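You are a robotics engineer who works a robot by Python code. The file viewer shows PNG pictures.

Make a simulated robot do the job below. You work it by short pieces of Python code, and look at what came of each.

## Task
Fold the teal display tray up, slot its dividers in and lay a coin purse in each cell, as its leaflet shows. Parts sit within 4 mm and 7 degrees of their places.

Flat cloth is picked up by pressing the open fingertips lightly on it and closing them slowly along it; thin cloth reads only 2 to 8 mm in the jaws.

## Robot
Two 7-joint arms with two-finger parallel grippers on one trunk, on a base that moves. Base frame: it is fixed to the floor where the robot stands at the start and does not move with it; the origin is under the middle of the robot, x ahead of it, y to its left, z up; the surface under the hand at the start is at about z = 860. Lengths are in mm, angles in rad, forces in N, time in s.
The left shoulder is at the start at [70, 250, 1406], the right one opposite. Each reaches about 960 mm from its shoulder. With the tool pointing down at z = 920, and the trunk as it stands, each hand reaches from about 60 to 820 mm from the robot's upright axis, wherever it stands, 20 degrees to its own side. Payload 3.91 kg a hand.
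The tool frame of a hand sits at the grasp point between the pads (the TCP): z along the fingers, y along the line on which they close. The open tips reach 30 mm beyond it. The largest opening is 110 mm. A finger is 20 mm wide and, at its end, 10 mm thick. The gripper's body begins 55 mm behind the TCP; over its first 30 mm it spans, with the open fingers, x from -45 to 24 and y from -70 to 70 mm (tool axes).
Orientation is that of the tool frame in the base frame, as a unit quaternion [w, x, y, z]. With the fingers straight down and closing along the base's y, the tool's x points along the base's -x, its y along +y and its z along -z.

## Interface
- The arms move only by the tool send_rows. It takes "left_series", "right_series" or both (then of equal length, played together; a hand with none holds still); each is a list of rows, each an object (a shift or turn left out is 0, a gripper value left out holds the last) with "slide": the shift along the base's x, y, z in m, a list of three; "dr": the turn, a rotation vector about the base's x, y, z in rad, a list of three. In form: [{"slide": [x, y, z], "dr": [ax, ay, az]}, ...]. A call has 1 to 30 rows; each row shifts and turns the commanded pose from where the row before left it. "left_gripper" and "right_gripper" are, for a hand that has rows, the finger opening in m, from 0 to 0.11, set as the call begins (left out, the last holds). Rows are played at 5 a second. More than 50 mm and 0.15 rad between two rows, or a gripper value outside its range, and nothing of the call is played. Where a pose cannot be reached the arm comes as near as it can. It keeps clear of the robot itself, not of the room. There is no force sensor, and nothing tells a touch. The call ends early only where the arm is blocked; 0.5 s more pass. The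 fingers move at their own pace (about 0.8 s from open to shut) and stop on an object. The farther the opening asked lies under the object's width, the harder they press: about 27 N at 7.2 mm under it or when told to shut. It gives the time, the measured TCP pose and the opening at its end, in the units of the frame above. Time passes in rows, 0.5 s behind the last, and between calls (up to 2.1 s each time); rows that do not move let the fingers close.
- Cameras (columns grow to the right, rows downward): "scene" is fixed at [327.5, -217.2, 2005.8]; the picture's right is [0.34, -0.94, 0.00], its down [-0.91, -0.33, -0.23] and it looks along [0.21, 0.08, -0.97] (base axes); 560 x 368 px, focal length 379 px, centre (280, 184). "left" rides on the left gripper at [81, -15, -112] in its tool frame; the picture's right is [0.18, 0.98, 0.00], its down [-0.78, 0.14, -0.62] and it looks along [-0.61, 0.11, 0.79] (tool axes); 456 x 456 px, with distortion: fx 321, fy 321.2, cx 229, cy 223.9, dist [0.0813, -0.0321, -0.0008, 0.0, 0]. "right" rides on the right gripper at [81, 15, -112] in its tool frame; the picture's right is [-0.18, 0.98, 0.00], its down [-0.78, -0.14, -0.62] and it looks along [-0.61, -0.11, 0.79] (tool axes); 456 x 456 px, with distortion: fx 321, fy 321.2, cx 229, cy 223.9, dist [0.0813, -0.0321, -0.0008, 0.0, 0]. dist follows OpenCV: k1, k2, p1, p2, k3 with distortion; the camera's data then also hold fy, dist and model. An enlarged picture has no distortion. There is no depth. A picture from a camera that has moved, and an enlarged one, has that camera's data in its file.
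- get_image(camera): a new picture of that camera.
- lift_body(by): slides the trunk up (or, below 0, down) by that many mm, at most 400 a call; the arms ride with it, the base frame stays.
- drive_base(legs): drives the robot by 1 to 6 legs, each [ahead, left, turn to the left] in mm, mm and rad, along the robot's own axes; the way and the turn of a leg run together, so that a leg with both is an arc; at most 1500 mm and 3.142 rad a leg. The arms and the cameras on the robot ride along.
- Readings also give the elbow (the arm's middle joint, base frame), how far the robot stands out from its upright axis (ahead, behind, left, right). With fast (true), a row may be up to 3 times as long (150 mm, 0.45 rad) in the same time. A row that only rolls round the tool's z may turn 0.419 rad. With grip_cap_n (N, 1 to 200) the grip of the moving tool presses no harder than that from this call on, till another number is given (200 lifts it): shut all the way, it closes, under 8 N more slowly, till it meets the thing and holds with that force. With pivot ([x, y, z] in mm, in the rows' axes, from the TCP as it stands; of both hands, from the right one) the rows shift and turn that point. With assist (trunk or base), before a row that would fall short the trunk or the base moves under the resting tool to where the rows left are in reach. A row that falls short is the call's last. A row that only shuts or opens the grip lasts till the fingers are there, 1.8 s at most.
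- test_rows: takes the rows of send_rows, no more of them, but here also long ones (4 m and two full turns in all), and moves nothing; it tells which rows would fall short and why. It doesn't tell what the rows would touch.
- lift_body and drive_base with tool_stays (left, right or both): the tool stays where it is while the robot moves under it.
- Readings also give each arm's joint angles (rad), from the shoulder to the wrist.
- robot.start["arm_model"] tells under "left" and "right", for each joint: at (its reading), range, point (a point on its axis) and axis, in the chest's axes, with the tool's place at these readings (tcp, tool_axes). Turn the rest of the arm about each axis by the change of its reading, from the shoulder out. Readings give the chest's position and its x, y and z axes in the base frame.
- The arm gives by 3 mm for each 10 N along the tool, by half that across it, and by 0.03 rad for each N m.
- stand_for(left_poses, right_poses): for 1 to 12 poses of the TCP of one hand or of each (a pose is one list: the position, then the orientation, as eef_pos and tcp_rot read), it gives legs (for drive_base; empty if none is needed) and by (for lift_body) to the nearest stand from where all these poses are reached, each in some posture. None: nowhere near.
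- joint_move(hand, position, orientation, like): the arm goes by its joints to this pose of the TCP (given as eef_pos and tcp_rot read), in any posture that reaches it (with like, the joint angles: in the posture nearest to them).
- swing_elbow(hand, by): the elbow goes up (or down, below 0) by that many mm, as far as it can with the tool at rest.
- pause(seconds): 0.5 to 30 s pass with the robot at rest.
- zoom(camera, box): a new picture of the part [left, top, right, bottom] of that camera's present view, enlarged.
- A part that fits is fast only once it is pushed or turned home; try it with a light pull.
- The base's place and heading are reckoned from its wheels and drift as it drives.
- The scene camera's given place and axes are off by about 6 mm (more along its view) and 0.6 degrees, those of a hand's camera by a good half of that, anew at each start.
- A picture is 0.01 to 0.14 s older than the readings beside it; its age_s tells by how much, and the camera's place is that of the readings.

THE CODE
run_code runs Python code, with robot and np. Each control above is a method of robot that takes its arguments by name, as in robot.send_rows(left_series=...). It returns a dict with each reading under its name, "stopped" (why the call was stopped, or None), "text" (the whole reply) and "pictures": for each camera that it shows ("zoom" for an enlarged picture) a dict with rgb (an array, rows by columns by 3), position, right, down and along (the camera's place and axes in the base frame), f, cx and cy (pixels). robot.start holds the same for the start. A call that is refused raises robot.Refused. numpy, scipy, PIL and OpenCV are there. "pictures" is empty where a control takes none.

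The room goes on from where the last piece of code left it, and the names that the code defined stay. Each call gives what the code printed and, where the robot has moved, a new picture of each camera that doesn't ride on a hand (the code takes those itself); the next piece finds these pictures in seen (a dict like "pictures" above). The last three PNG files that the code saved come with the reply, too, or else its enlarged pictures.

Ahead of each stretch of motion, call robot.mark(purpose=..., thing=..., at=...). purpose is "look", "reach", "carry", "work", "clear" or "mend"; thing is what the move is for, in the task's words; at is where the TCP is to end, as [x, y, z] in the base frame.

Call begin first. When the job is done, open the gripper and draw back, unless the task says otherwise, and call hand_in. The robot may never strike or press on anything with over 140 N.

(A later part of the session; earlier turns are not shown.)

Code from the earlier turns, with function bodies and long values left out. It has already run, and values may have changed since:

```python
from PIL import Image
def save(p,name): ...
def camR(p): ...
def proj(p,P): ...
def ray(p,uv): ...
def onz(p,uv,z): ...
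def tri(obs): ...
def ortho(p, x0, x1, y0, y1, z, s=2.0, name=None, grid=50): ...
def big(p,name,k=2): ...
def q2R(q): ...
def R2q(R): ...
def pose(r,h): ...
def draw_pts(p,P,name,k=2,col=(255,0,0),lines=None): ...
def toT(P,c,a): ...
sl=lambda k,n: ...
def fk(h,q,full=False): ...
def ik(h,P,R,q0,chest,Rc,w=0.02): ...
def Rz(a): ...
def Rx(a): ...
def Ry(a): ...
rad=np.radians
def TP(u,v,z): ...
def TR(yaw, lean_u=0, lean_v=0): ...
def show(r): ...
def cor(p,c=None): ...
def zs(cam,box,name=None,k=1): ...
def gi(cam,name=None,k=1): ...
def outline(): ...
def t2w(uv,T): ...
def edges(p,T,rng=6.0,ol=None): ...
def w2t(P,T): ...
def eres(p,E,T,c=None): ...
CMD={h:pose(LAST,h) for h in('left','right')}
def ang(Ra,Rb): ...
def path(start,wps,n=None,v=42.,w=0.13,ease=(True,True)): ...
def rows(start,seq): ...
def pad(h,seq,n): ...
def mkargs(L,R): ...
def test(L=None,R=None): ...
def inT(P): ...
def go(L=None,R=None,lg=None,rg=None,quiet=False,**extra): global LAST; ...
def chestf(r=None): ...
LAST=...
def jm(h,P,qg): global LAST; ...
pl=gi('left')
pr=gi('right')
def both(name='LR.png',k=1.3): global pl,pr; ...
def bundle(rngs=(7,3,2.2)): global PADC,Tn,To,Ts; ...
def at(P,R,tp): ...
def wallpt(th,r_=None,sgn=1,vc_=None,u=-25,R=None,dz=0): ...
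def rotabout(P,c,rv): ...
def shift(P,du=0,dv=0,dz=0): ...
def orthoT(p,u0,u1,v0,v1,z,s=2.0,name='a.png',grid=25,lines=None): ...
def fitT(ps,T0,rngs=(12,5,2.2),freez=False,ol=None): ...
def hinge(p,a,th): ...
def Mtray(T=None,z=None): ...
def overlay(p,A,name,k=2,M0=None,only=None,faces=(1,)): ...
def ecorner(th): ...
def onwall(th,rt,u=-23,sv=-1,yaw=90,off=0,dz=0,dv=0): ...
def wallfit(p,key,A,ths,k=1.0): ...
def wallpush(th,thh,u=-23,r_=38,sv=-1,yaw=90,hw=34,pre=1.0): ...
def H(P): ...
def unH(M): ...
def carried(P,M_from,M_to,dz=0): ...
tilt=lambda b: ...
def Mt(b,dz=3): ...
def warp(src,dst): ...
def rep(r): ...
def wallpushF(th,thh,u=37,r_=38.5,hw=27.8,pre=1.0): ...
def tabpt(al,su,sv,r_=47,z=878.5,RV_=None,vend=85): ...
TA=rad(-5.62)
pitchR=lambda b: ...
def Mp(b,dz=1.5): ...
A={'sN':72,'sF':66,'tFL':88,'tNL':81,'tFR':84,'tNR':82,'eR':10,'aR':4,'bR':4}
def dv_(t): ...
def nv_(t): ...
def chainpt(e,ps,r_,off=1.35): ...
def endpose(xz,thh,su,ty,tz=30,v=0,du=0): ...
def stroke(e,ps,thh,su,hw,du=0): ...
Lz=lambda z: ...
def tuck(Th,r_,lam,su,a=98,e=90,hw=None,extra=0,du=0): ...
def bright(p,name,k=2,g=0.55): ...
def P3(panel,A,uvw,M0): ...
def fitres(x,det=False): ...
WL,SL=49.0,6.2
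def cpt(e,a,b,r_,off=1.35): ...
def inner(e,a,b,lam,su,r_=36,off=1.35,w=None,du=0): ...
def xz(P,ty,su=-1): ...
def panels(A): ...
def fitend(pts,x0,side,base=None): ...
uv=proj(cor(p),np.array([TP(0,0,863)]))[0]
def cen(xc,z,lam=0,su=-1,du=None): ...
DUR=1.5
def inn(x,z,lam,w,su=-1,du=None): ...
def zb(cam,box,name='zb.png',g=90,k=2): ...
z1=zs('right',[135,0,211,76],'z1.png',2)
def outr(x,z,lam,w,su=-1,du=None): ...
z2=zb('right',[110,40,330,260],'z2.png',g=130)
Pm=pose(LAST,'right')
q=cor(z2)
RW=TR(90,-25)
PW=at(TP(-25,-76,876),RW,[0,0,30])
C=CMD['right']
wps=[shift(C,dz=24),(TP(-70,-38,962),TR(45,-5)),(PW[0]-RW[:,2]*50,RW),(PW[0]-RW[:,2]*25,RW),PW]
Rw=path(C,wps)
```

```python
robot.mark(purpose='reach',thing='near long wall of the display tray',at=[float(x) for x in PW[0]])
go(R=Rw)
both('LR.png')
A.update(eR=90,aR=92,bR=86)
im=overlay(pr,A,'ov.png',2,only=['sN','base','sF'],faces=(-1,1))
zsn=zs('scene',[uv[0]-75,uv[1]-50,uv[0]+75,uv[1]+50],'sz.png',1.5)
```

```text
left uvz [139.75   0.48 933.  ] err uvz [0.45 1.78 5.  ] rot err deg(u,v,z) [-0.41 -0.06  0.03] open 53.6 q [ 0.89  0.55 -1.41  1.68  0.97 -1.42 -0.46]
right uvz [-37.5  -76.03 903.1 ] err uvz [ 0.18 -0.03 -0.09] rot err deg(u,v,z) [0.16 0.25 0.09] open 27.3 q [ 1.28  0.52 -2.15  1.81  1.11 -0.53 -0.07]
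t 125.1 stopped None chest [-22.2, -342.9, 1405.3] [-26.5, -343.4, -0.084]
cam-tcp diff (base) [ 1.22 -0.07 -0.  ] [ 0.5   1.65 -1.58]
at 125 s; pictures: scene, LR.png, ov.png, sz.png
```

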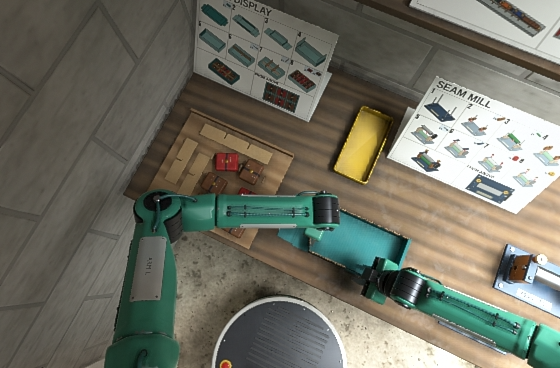

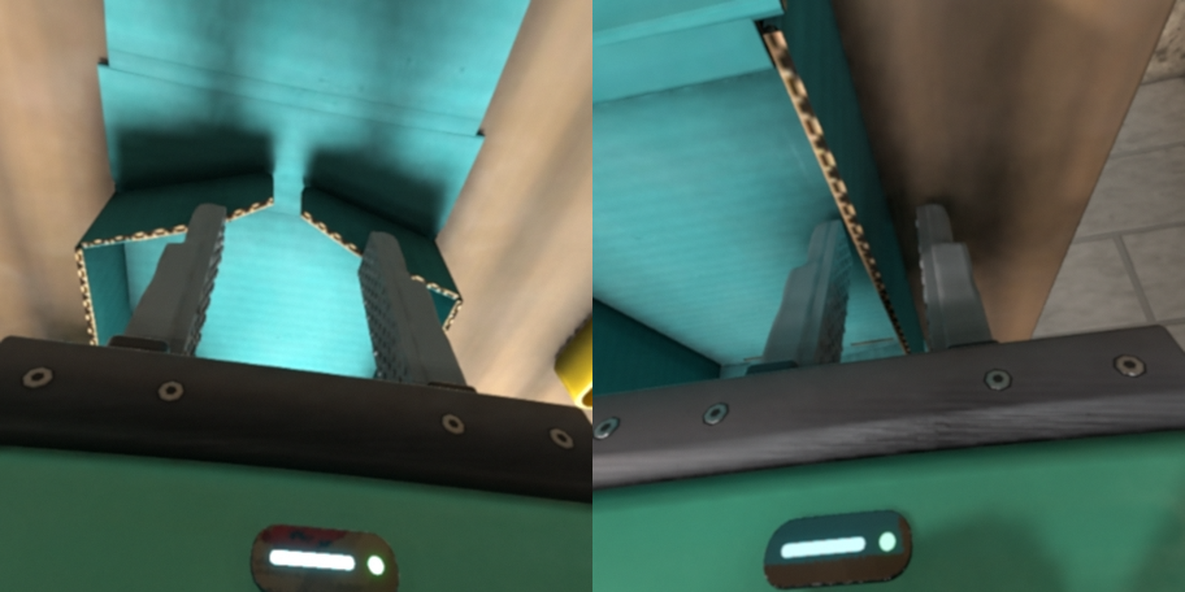

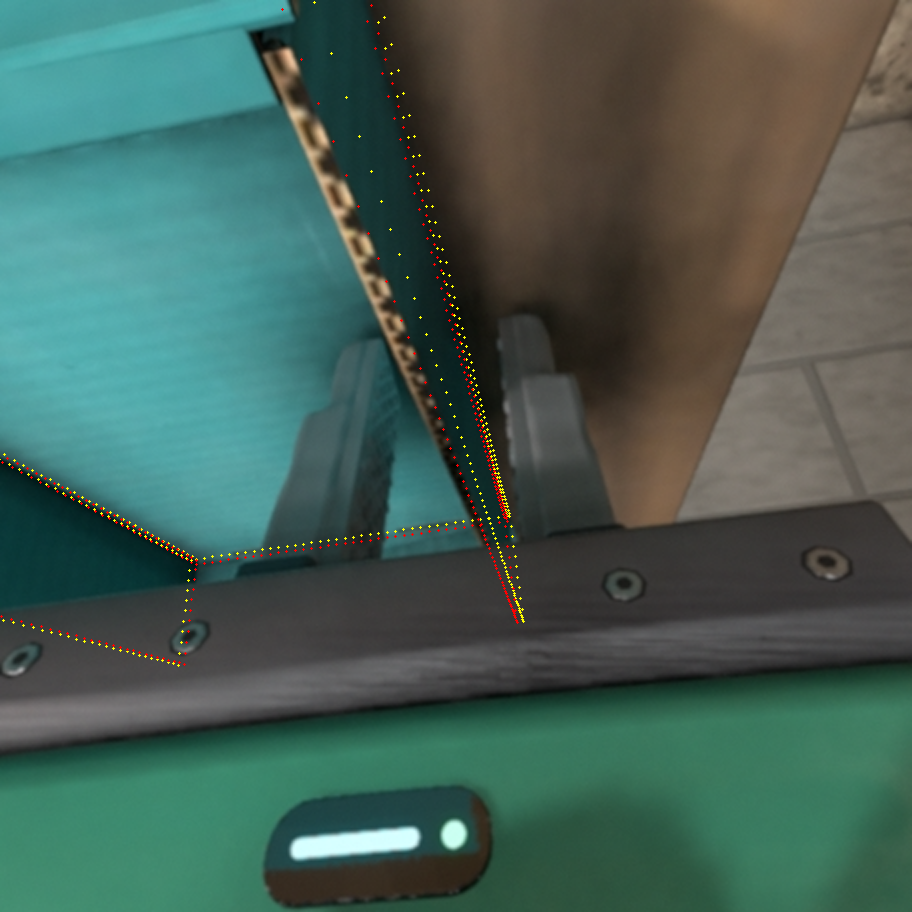

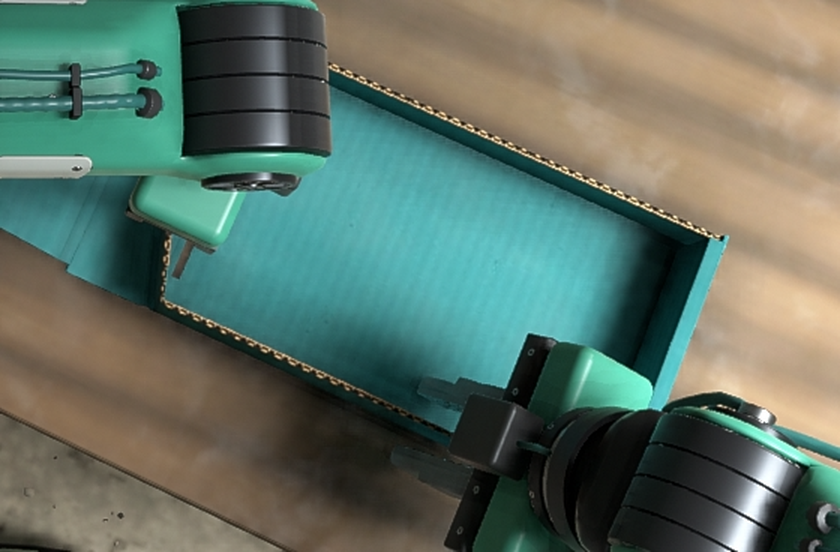

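```python
PW2=shift(PW,dv=1.5)
C=CMD['left']
Lw=[C,C]+path(C,[shift(C,dz=12),shift(C,du=4,dz=24)],n=3)
robot.mark(purpose='clear',thing='left tabs of the display tray',at=[float(x) for x in Lw[-1][0]])
go(L=Lw,R=[PW2],rg=0)
both('LR.png')
A.update(tNL=85,tFL=85,sF=88)
im=overlay(pl,A,'ov.png',2,only=['sN','base','sF','tNL','tFL','eL','aL'],faces=(1,))
zsn=zs('scene',[uv[0]-75,uv[1]-50,uv[0]+75,uv[1]+50],'sz.png',1.5)
```

```text
left uvz [143.64  -0.81 953.7 ] err uvz [0.34 0.49 1.7 ] rot err deg(u,v,z) [ 0.08 -0.08 -0.06] open 54.2 q [ 0.91  0.57 -1.4   1.72  1.   -1.46 -0.45]
right uvz [-36.64 -74.41 903.3 ] err uvz [1.04 0.09 0.11] rot err deg(u,v,z) [ 0.09 -0.3  -0.09] open 2.3 q [ 1.29  0.52 -2.15  1.81  1.11 -0.54 -0.06]
t 126.6 stopped None chest [-21.0, -342.8, 1405.4] [-26.5, -343.4, -0.084]
cam-tcp diff (base) [ 1.55 -0.44 -1.7 ] [ 2.1   0.11 -2.03]
at 127 s; pictures: scene, LR.png, ov.png, sz.png
```

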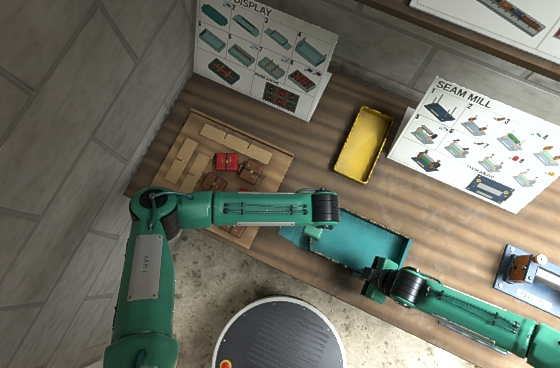

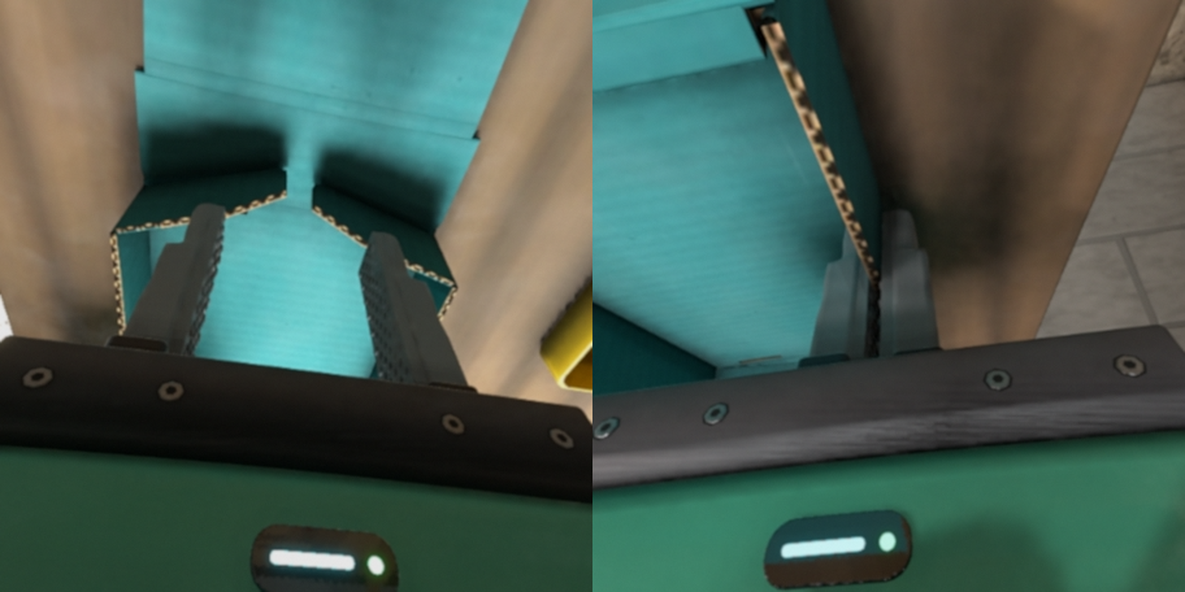

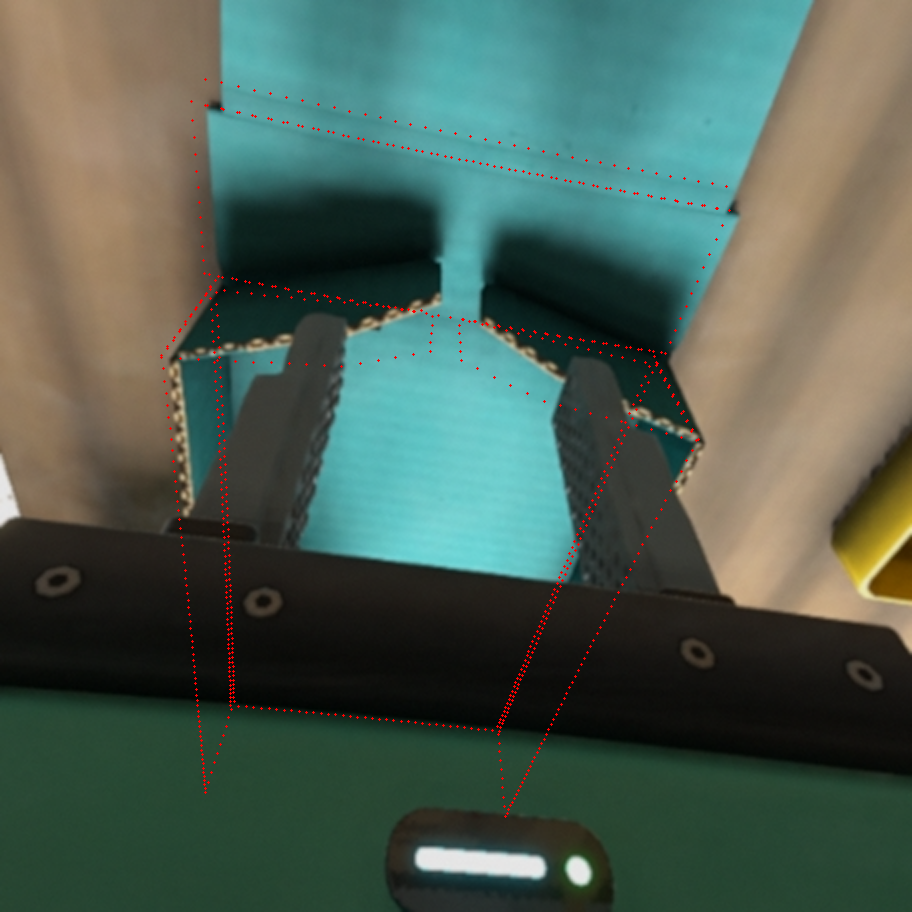

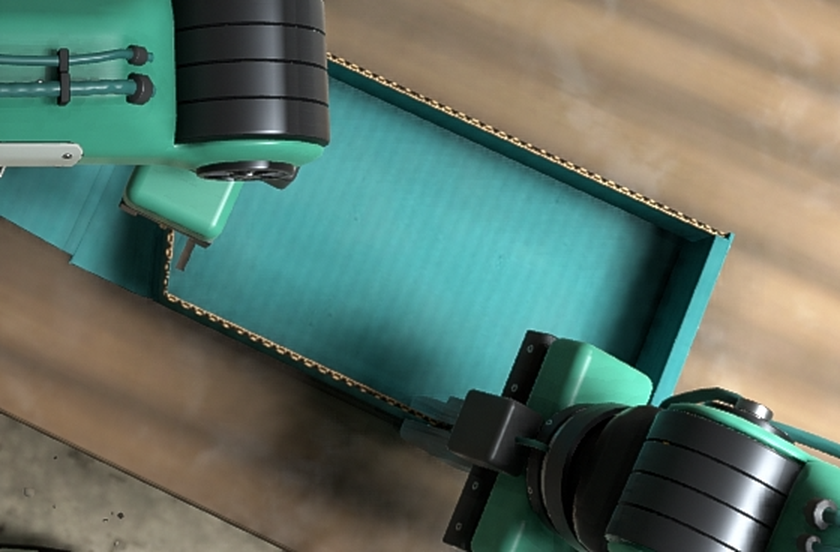

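```python
za=zs('left',[85,25,145,85],'za.png',1.2); zb_=zs('left',[335,75,395,135],'zb.png',1.2)
Image.fromarray(np.hstack([np.asarray(Image.open('za.png')),np.asarray(Image.open('zb.png'))])).save('zab.png')
```

```text
at 127 s; pictures: za.png, zb.png, zab.png
```

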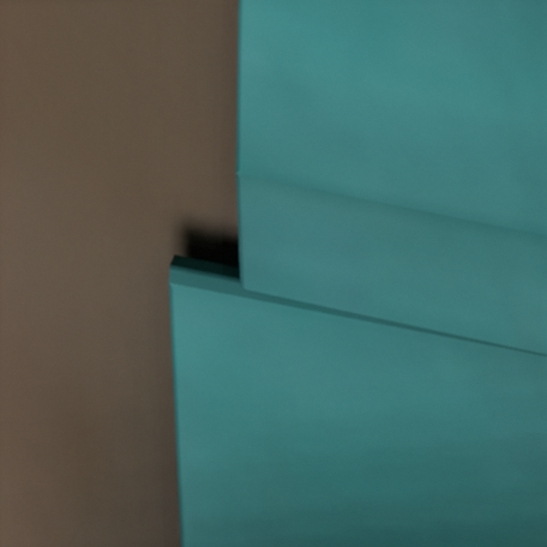

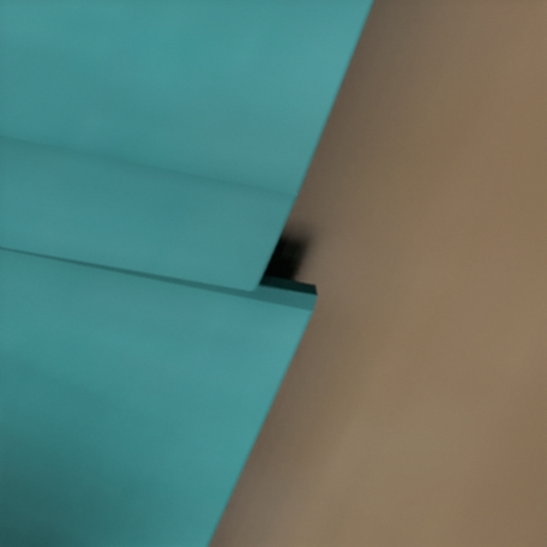

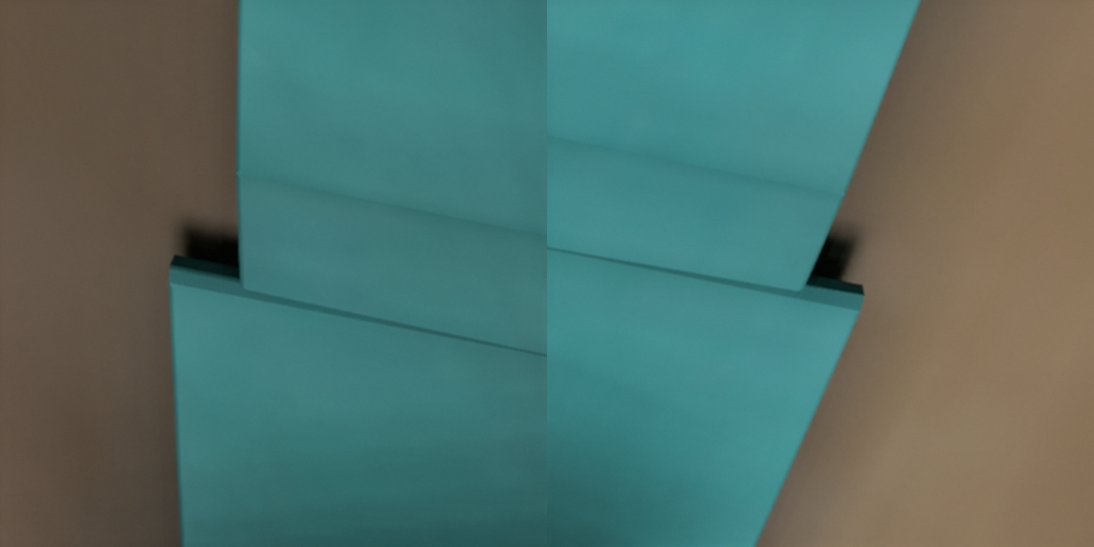

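```python
def Z(p,px,k,z): return inT(onz(cor(p),np.array(px,float)/k,z))
pts=[Z(za,(239,174),1.2,863),Z(zb_,(298,196),1.2,863),Z(za,(244,287),1.2,863),Z(zb_,(256,291),1.2,863),Z(za,(171,268),1.2,862),Z(zb_,(317,295),1.2,862)]
for p_ in pts: print(p_)
# right end from scene zoom
print('far right top corner',Z(zsn,(731,234),1.5,911), 'near wall left top', Z(zsn,(166,296),1.5,909.5))
print('tab tips',Z(pl,(441,262),2,868),Z(pl,(486,286),2,868),Z(pl,(441,298),2,891),Z(pl,(481,321),2,891))
print('wall tops',Z(pl,(174,360),2,909),Z(pl,(700,442),2,909))
```

```text
[182.1 -69.7 863. ]
[182.    77.35 863.  ]
[175.94 -69.61 863.  ]
[175.81  77.29 863.  ]
[175.95 -74.2  862.  ]
[176.05  81.81 862.  ]
far right top corner [-130.28   81.43  911.  ] near wall left top [122.45 -72.6  909.5 ]
tab tips [148.39  -4.59 868.  ] [143.32  10.75 868.  ] [147.3   -3.84 891.  ] [142.42   8.76 891.  ]
wall tops [124.33 -72.19 909.  ] [124.4   77.97 909.  ]
at 127 s; pictures: none, as the robot has not moved
```

```python
TC=TP(-0.5,2.4,0); TC[2]=0; TA=TA-rad(0.3)
print(TC,np.degrees(TA), inT(CMD['right'][0]))
pitchL=lambda b: hinge([0,-129.3,-1.4],[1,0,0],b)
M0=Mtray()
def pit(P,b,dz=0): return carried(P,M0,M0@pitchL(b),dz)
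WF=46
def fing(e,ps,thh,rp,w=WF,su=1,fa=0.64,du=0,gap=0):
    """inner finger on the flap's outer face; rp = place of the pad corner along the flap"""
    a=ps*fa; Th=e+ps; ph=rad(Th-thh)
    hb=WL*dv_(e)+SL*dv_(e+a)
    if ph>=0:
        # height of the pad corner over the flap face
        off=max(0,4+6*np.cos(ph)-4*np.sin(ph))
        c=hb+rp*dv_(Th)+(1.35+off+gap)*nv_(Th)
        return endpose(c,thh,su,-w/2,30,du=du)
    edge=hb+46.1*dv_(Th)+1.35*nv_(Th)
    return endpose(edge+gap*nv_(thh),thh,su,-(w/2+10),30-(46.1-rp),du=du)
print(dv_(30),nv_(30))
for e,ps,thh,rp in [(0,0,36,37),(49.9,0,50,37),(50.1,0,50,37),(85,5,65,33.5),(90,40,85,31.5),(90,70,90,31),(90,90,90,32),(90,122,90,35),(90,153,100,41)]:
    P=fing(e,ps,thh,rp); print(e,ps,thh,xz(P,-WF/2,1),xz(P,WF/2,1),inT(P[0]))
PITCH=14
Pc=pit(fing(0,0,50-PITCH,30,gap=12),PITCH); print('approach',inT(Pc[0]),[inT(Pc[0]+Pc[1]@np.array(t)) for t in [(0,-33,30),(0,33,30),(0,70,-55)]])
p=gi('scene'); zq=zs('scene',[205,150,325,270],'zq.png',2)
```

```text
[ 491.88 -406.06    0.  ] -5.92 [-37.58 -76.7  903.19]
[-0.87  0.5 ] [-0.5  -0.87]
0 0 36 [-99.82 -14.79] [-126.85  -52.  ] [265.61  -0.   845.84]
49.9 0 50 [-68.09  63.22] [-103.33   33.65] [233.     0.   933.02]
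50.1 0 50 [-67.84  63.46] [-103.08   33.89] [232.75  -0.   933.25]
85 5 65 [-13.56  88.51] [-55.25  69.07] [175.09   0.   967.58]
90 40 85 [17.75 83.07] [-28.08  79.06] [135.78  -0.   972.55]
90 70 90 [32.25 67.43] [-13.75  67.43] [118.75  -0.   959.03]
90 90 90 [37.23 53.67] [-8.77 53.67] [113.77  -0.   945.27]
90 122 90 [36.46 32.88] [-9.54 32.88] [114.54  -0.   924.48]
90 153 100 [25.96 12.23] [-19.34  20.22] [119.48   0.   907.37]
approach [262.04  -0.   928.72] [array([217.48,  -0.  , 926.95]), array([268.04,  -0.  , 884.53]), array([351.02,   0.  , 925.86])]
at 127 s; pictures: zq.png
```

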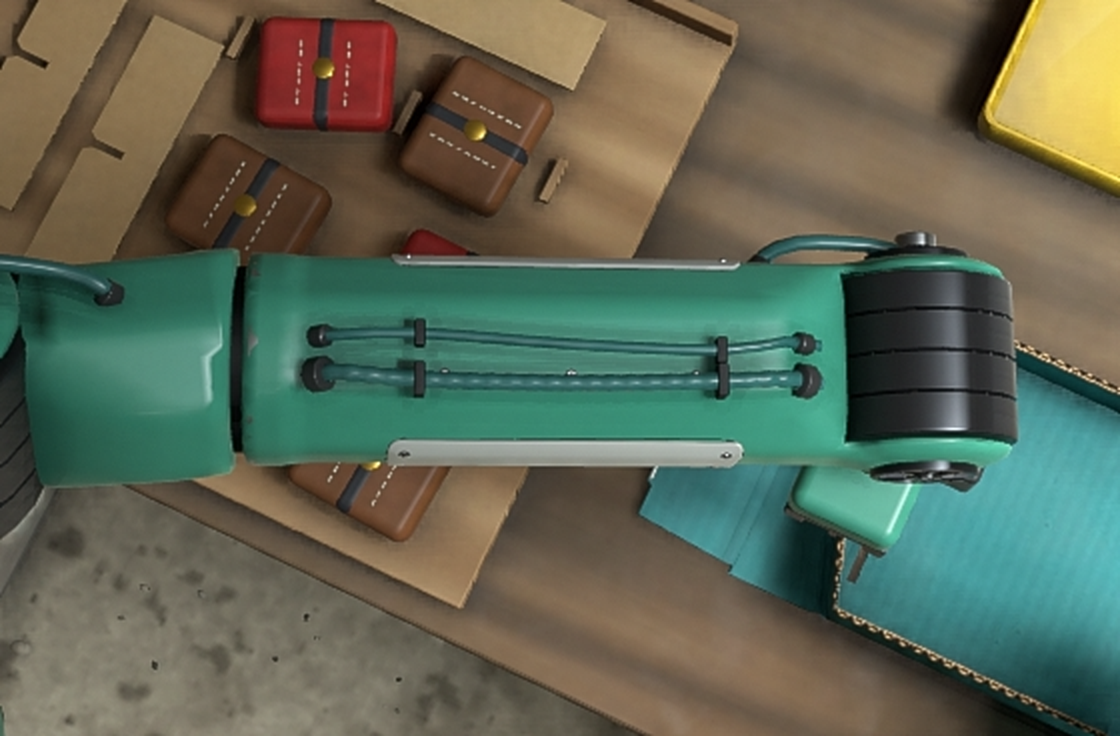

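```python
print(Z(zq,(527,470),2,872),Z(zq,(463,604),2,872),Z(zq,(636,255),2,872),'red corner',Z(zq,(415,232),2,890),'flap corner',Z(zq,(640,512),2,863))
RL=TR(-90)
def lp(u,ztip): return (TP(u,0,ztip+30),RL)
C=CMD['left']
Lw=path(C,[lp(154,914),lp(156,898),lp(150,886),lp(135,884),lp(100,884),lp(72,884)],v=24)
back=path(Lw[-1],[lp(88,902),lp(115,928),(TP(185,0,985),TR(-45,18)),shift(Pc,du=22,dz=22)])
print(len(Lw),len(back))
test(L=Lw+back)
```

```text
[285.12 -75.16 872.  ] [ 284.38 -146.39  872.  ] [283.51  44.6  872.  ] red corner [384.83   4.69 890.  ] flap corner [226.98 -69.   863.  ]
7 17
24 rows: every row is in reach
at 127 s; pictures: scene
```

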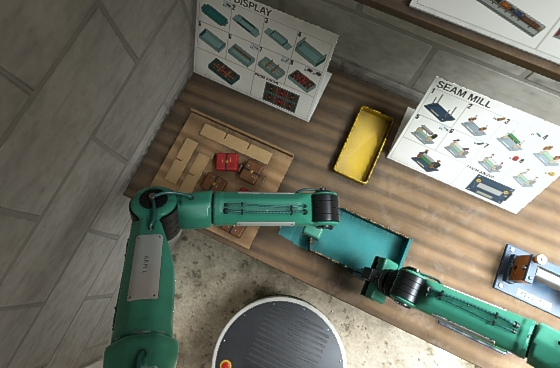

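```python
Lw=path(C,[lp(154,914),lp(156,898),lp(150,886),lp(135,884),lp(100,884),lp(72,884)],n=10)
back=path(Lw[-1],[lp(88,901),lp(120,928)],n=4)
robot.mark(purpose='work',thing='left tabs of the display tray',at=[float(x) for x in Lw[-1][0]])
go(L=Lw+[Lw[-1]]+back,lg=102)
both('LR.png')
A.update(tNL=88,tFL=88,sF=89)
im=overlay(pl,A,'ov.png',2,only=['sN','base','sF','tNL','tFL','eL','aL'],faces=(1,))
```

```text
left uvz [120.53   1.2  958.1 ] err uvz [0.53 1.2  0.1 ] rot err deg(u,v,z) [ 0.08 -0.09  0.24] open 102.4 q [ 0.92  0.52 -1.39  1.7   1.   -1.48 -0.43]
right uvz [-36.75 -76.7  903.3 ] err uvz [0.83 0.01 0.11] rot err deg(u,v,z) [ 0.09 -0.3  -0.09] open 2.3 q [ 1.28  0.51 -2.15  1.8   1.11 -0.53 -0.06]
t 130.1 stopped None chest [-21.2, -342.9, 1405.8] [-26.5, -343.4, -0.084]
cam-tcp diff (base) [ 1.75 -1.14  0.3 ] [ 2.    0.11 -2.03]
at 130 s; pictures: scene, LR.png, ov.png
```

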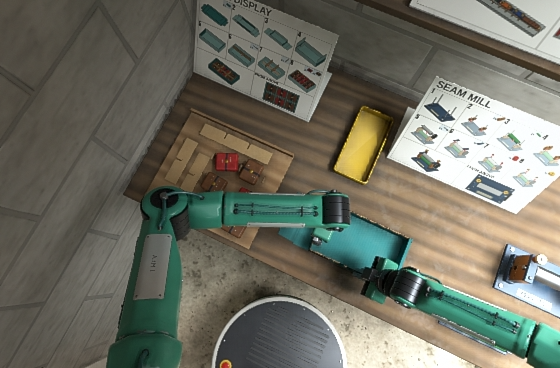

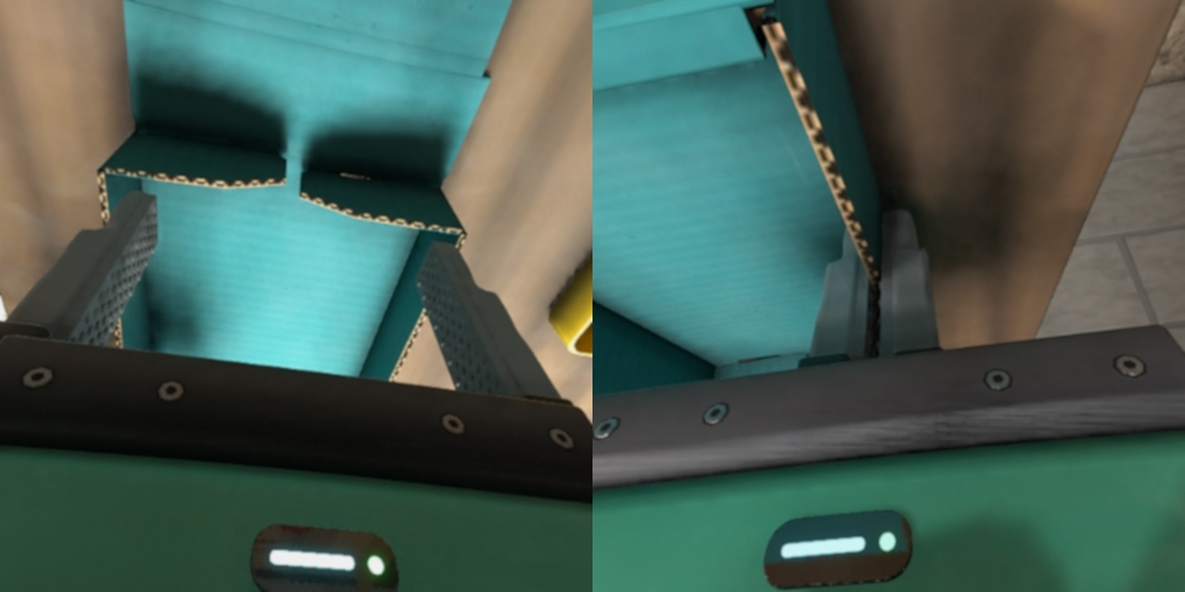

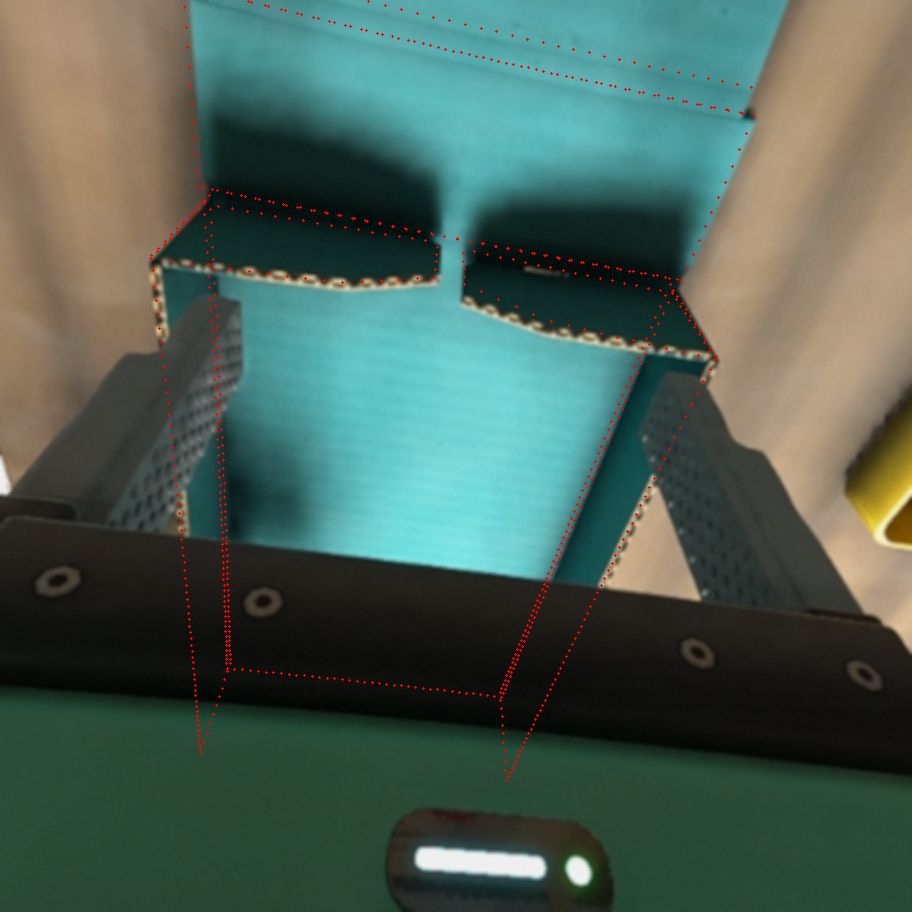

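```python
R0=CMD['right']
Ppre=shift(Pc,du=24,dz=4)
Lw=path(CMD['left'],[(TP(215,0,975),TR(-45,20)),Ppre])
n=len(Lw)
tips=[min(inT(P[0]+P[1]@np.array([sx*10,sy*33,30]))[0] for sx in(-1,1) for sy in(-1,1)) for P in Lw]
print(n,np.round(tips), np.round([inT(P[0])[2] for P in Lw]))
pw=path(R0,[pit(R0,PITCH/2,1.0),pit(R0,PITCH,1.5)],n=6)
i0=next(i for i,t in enumerate(tips) if t>236)
Rw=[R0]*i0+pw
print(i0,len(Rw)); test(L=Lw,R=Rw)
robot.mark(purpose='reach',thing='left end flap of the display tray',at=[float(x) for x in Ppre[0]])
go(L=Lw,R=Rw,lg=WF)
both('LR.png')
im=overlay(pl,A,'ov.png',2,M0=M0@pitchL(PITCH),only=['eL','aL','bL'],faces=(1,))
zsn=zs('scene',[250,180,430,300],'sz.png',1.5)
```

```text
15 [114. 123. 133. 143. 153. 162. 172. 181. 191. 201. 211. 221. 231. 238. 241.] [961. 965. 969. 972. 974. 975. 975. 975. 972. 968. 961. 953. 944. 936. 933.]
13 19
19 rows: every row is in reach
left uvz [285.37   0.89 933.4 ] err uvz [-0.67  0.89  0.68] rot err deg(u,v,z) [ 0.16 -0.07  0.  ] open 45.4 q [ 0.53  0.9  -0.93  1.55  1.69 -1.05  0.23]
right uvz [-50.41 -74.68 925.2 ] err uvz [ 0.29  2.03 -0.4 ] rot err deg(u,v,z) [ 0.13 -0.31  0.07] open 2.3 q [ 1.28  0.64 -2.16  1.83  1.34 -0.27 -0.37]
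t 135.1 stopped None chest [-22.7, -342.6, 1406.2] [-26.5, -343.4, -0.084]
cam-tcp diff (base) [ 0.15 -0.32 -0.99] [-1.1   0.46 -0.91]
at 135 s; pictures: scene, LR.png, ov.png, sz.png
```

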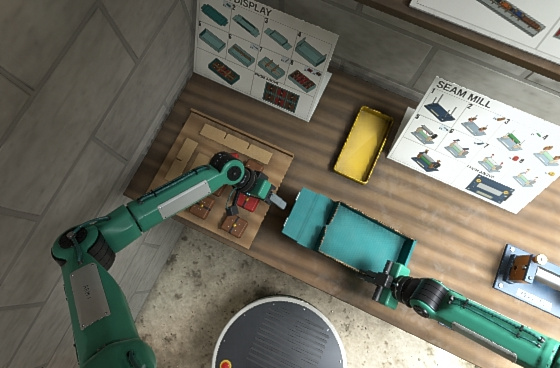

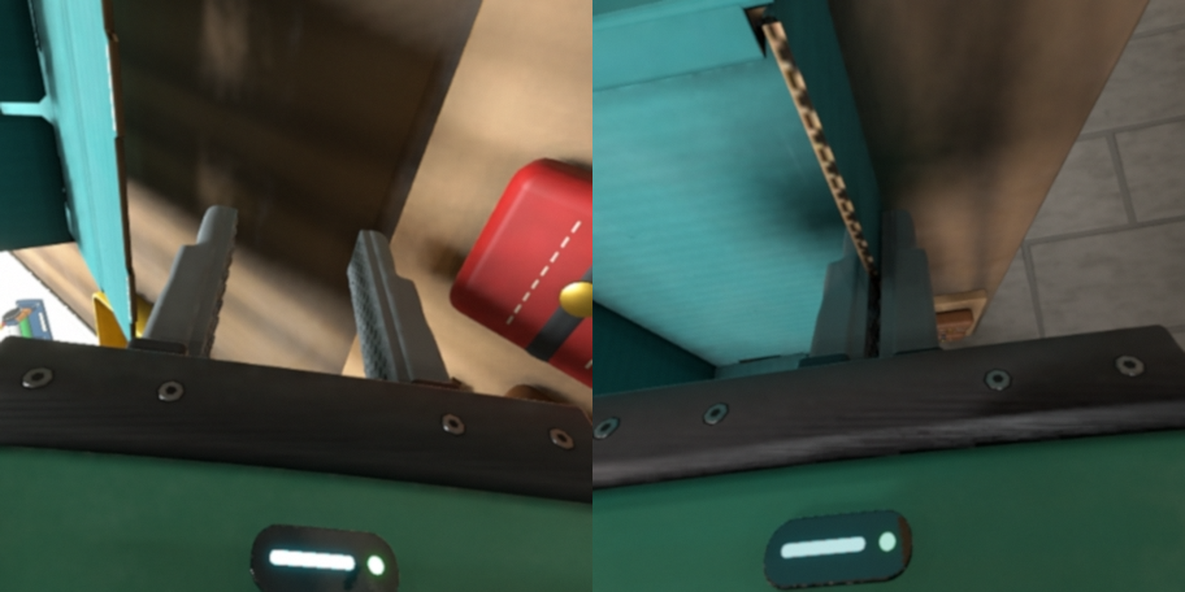

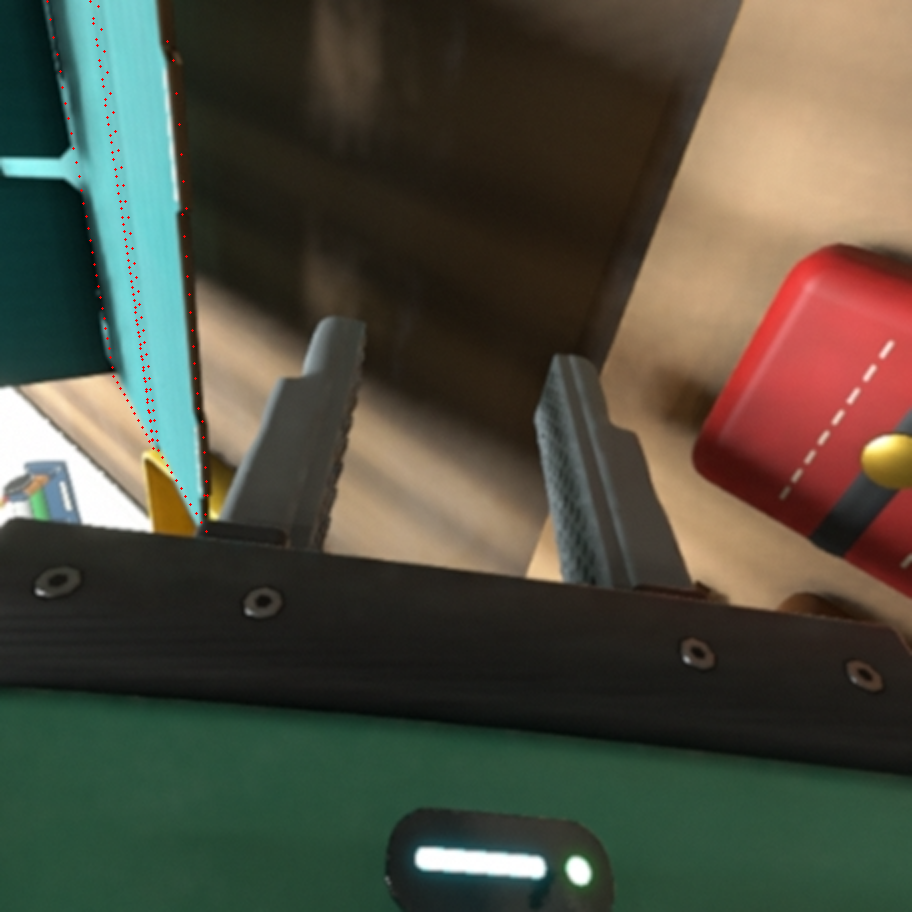

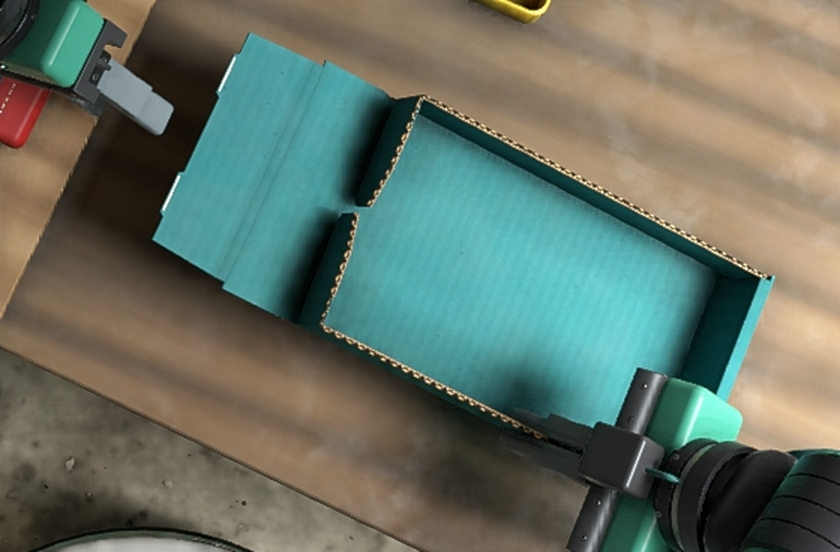

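```python
c0=pit(fing(0,0,50-PITCH,36,gap=0),PITCH,1.0)
La=path(CMD['left'],[shift(Pc,du=2,dz=3),c0],n=4,ease=(True,False))
Ra=[CMD['right']]*4
ss=[0.06,0.17,0.3,0.44,0.58,0.72,0.86,1.0]
for s_ in ss:
    b=PITCH*(1-s_); La.append(pit(fing(50*s_-0.01,0,50-b,36.5),b))
    Ra.append(pit(R0,b,np.interp(s_,[0,0.2,0.8,1],[1.5,-3.5,-4.5,-6])))
for e,ps,thh,rp in [(58,0,52,36),(66,0,55,35.5),(74,0,59,35),(81,2,63,34.3),(84,5,65,34)]:
    La.append(fing(e,ps,thh,rp)); Ra.append(pit(R0,0,-7))
test(L=La,R=Ra)
robot.mark(purpose='work',thing='left end wall of the display tray',at=[float(x) for x in La[-1][0]])
go(L=La,R=Ra)
both('LR.png')
A.update(eL=84,aL=3,bL=2,tNL=89,tFL=92)
im=overlay(pl,A,'ov.png',2,only=['eL','aL','bL'],faces=(-1,))
zsn=zs('scene',[250,180,430,300],'sz.png',1.5)
```

```text
17 rows: every row is in reach
left uvz [177.56  -0.49 968.5 ] err uvz [ 0.81 -0.49  0.67] rot err deg(u,v,z) [-0.08 -0.2   0.3 ] open 45.4 q [ 0.69  0.75 -1.09  1.75  1.25 -1.18  0.79]
right uvz [-37.58 -75.   902.  ] err uvz [0.   1.7  5.81] rot err deg(u,v,z) [-0.22 -0.12 -0.16] open 2.3 q [ 1.25  0.53 -2.11  1.8   1.1  -0.56 -0.09]
t 139.4 stopped None chest [-23.7, -341.6, 1406.5] [-26.5, -343.4, -0.084]
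cam-tcp diff (base) [ 0.42 -0.8   0.49] [ 0.62  1.65 -0.68]
at 139 s; pictures: scene, LR.png, ov.png, sz.png
```

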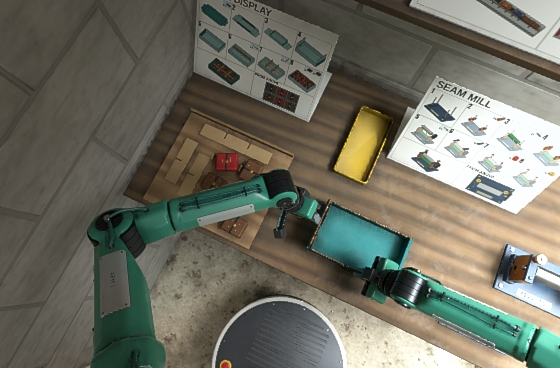

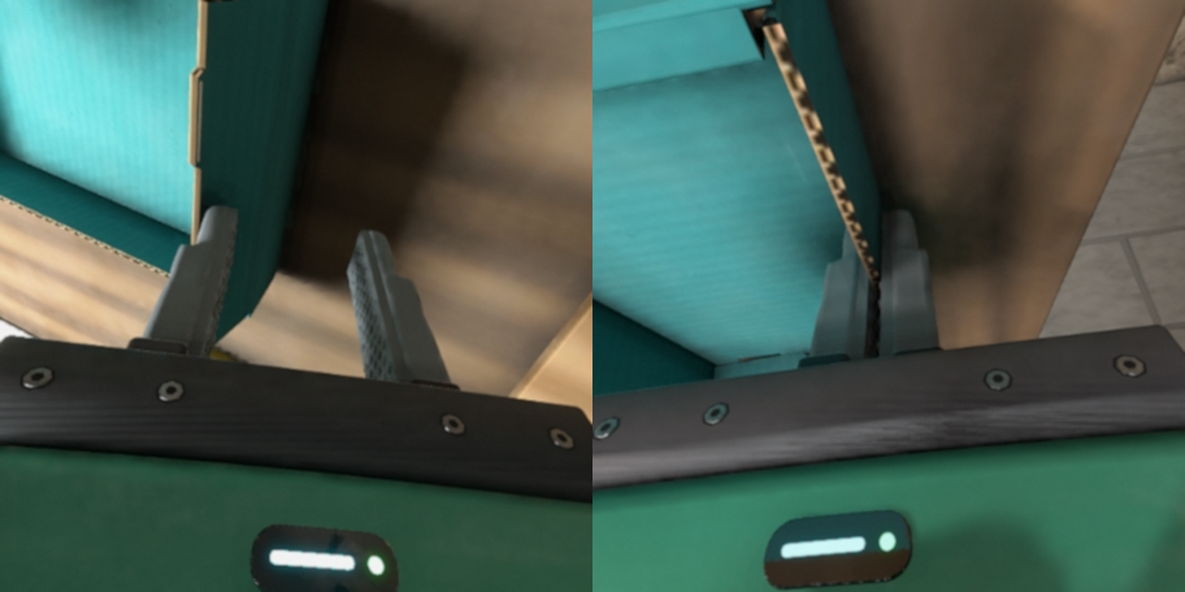

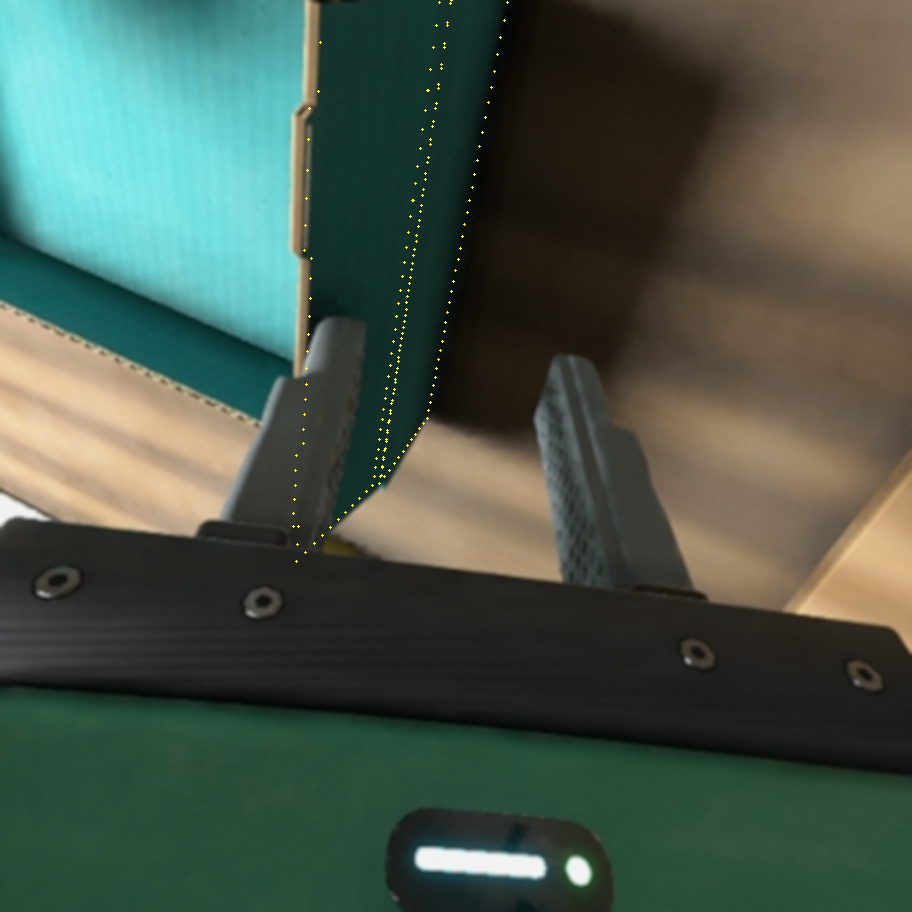

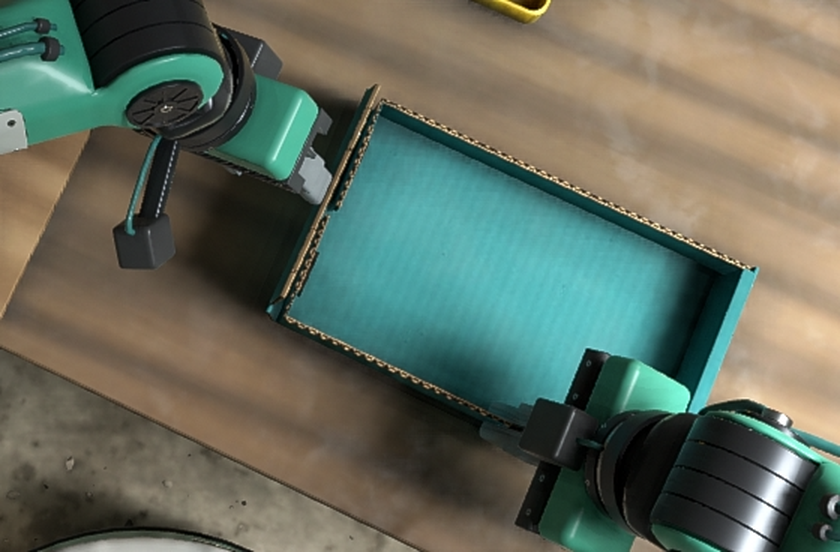

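```python
La=[fing(*x) for x in [(87,9,67,33.7),(89,18,72,33),(90,29,78,32.2),(90,41,84,31.5),(90,53,88,31),(90,65,90,31),(90,77,90,31.4),(90,86,90,31.8),(90,90,90,32)]]
test(L=La)
robot.mark(purpose='work',thing='left end flap of the display tray',at=[float(x) for x in La[-1][0]])
go(L=La)
both('LR.png')
A.update(eL=90,aL=58,bL=32)
im=overlay(pl,A,'ov.png',2,only=['eL','aL','bL'],faces=(-1,))
zsn=zs('scene',[250,180,430,300],'sz.png',1.5)
```

```text
9 rows: every row is in reach
left uvz [114.77  -0.02 945.1 ] err uvz [ 1.01 -0.02 -0.17] rot err deg(u,v,z) [-0.21  0.47  0.3 ] open 45.4 q [ 0.84  0.48 -1.31  1.67  0.92 -1.52  1.1 ]
right uvz [-37.58 -75.   902.  ] err uvz [0.   1.7  5.81] rot err deg(u,v,z) [-0.41  0.04 -0.03] open 2.3 q [ 1.25  0.53 -2.1   1.8   1.1  -0.56 -0.09]
t 141.5 stopped None chest [-23.7, -342.1, 1407.0] [-26.5, -343.4, -0.084]
cam-tcp diff (base) [0.87 0.57 0.62] [-0.3   0.78  1.02]
at 142 s; pictures: scene, LR.png, ov.png, sz.png
```

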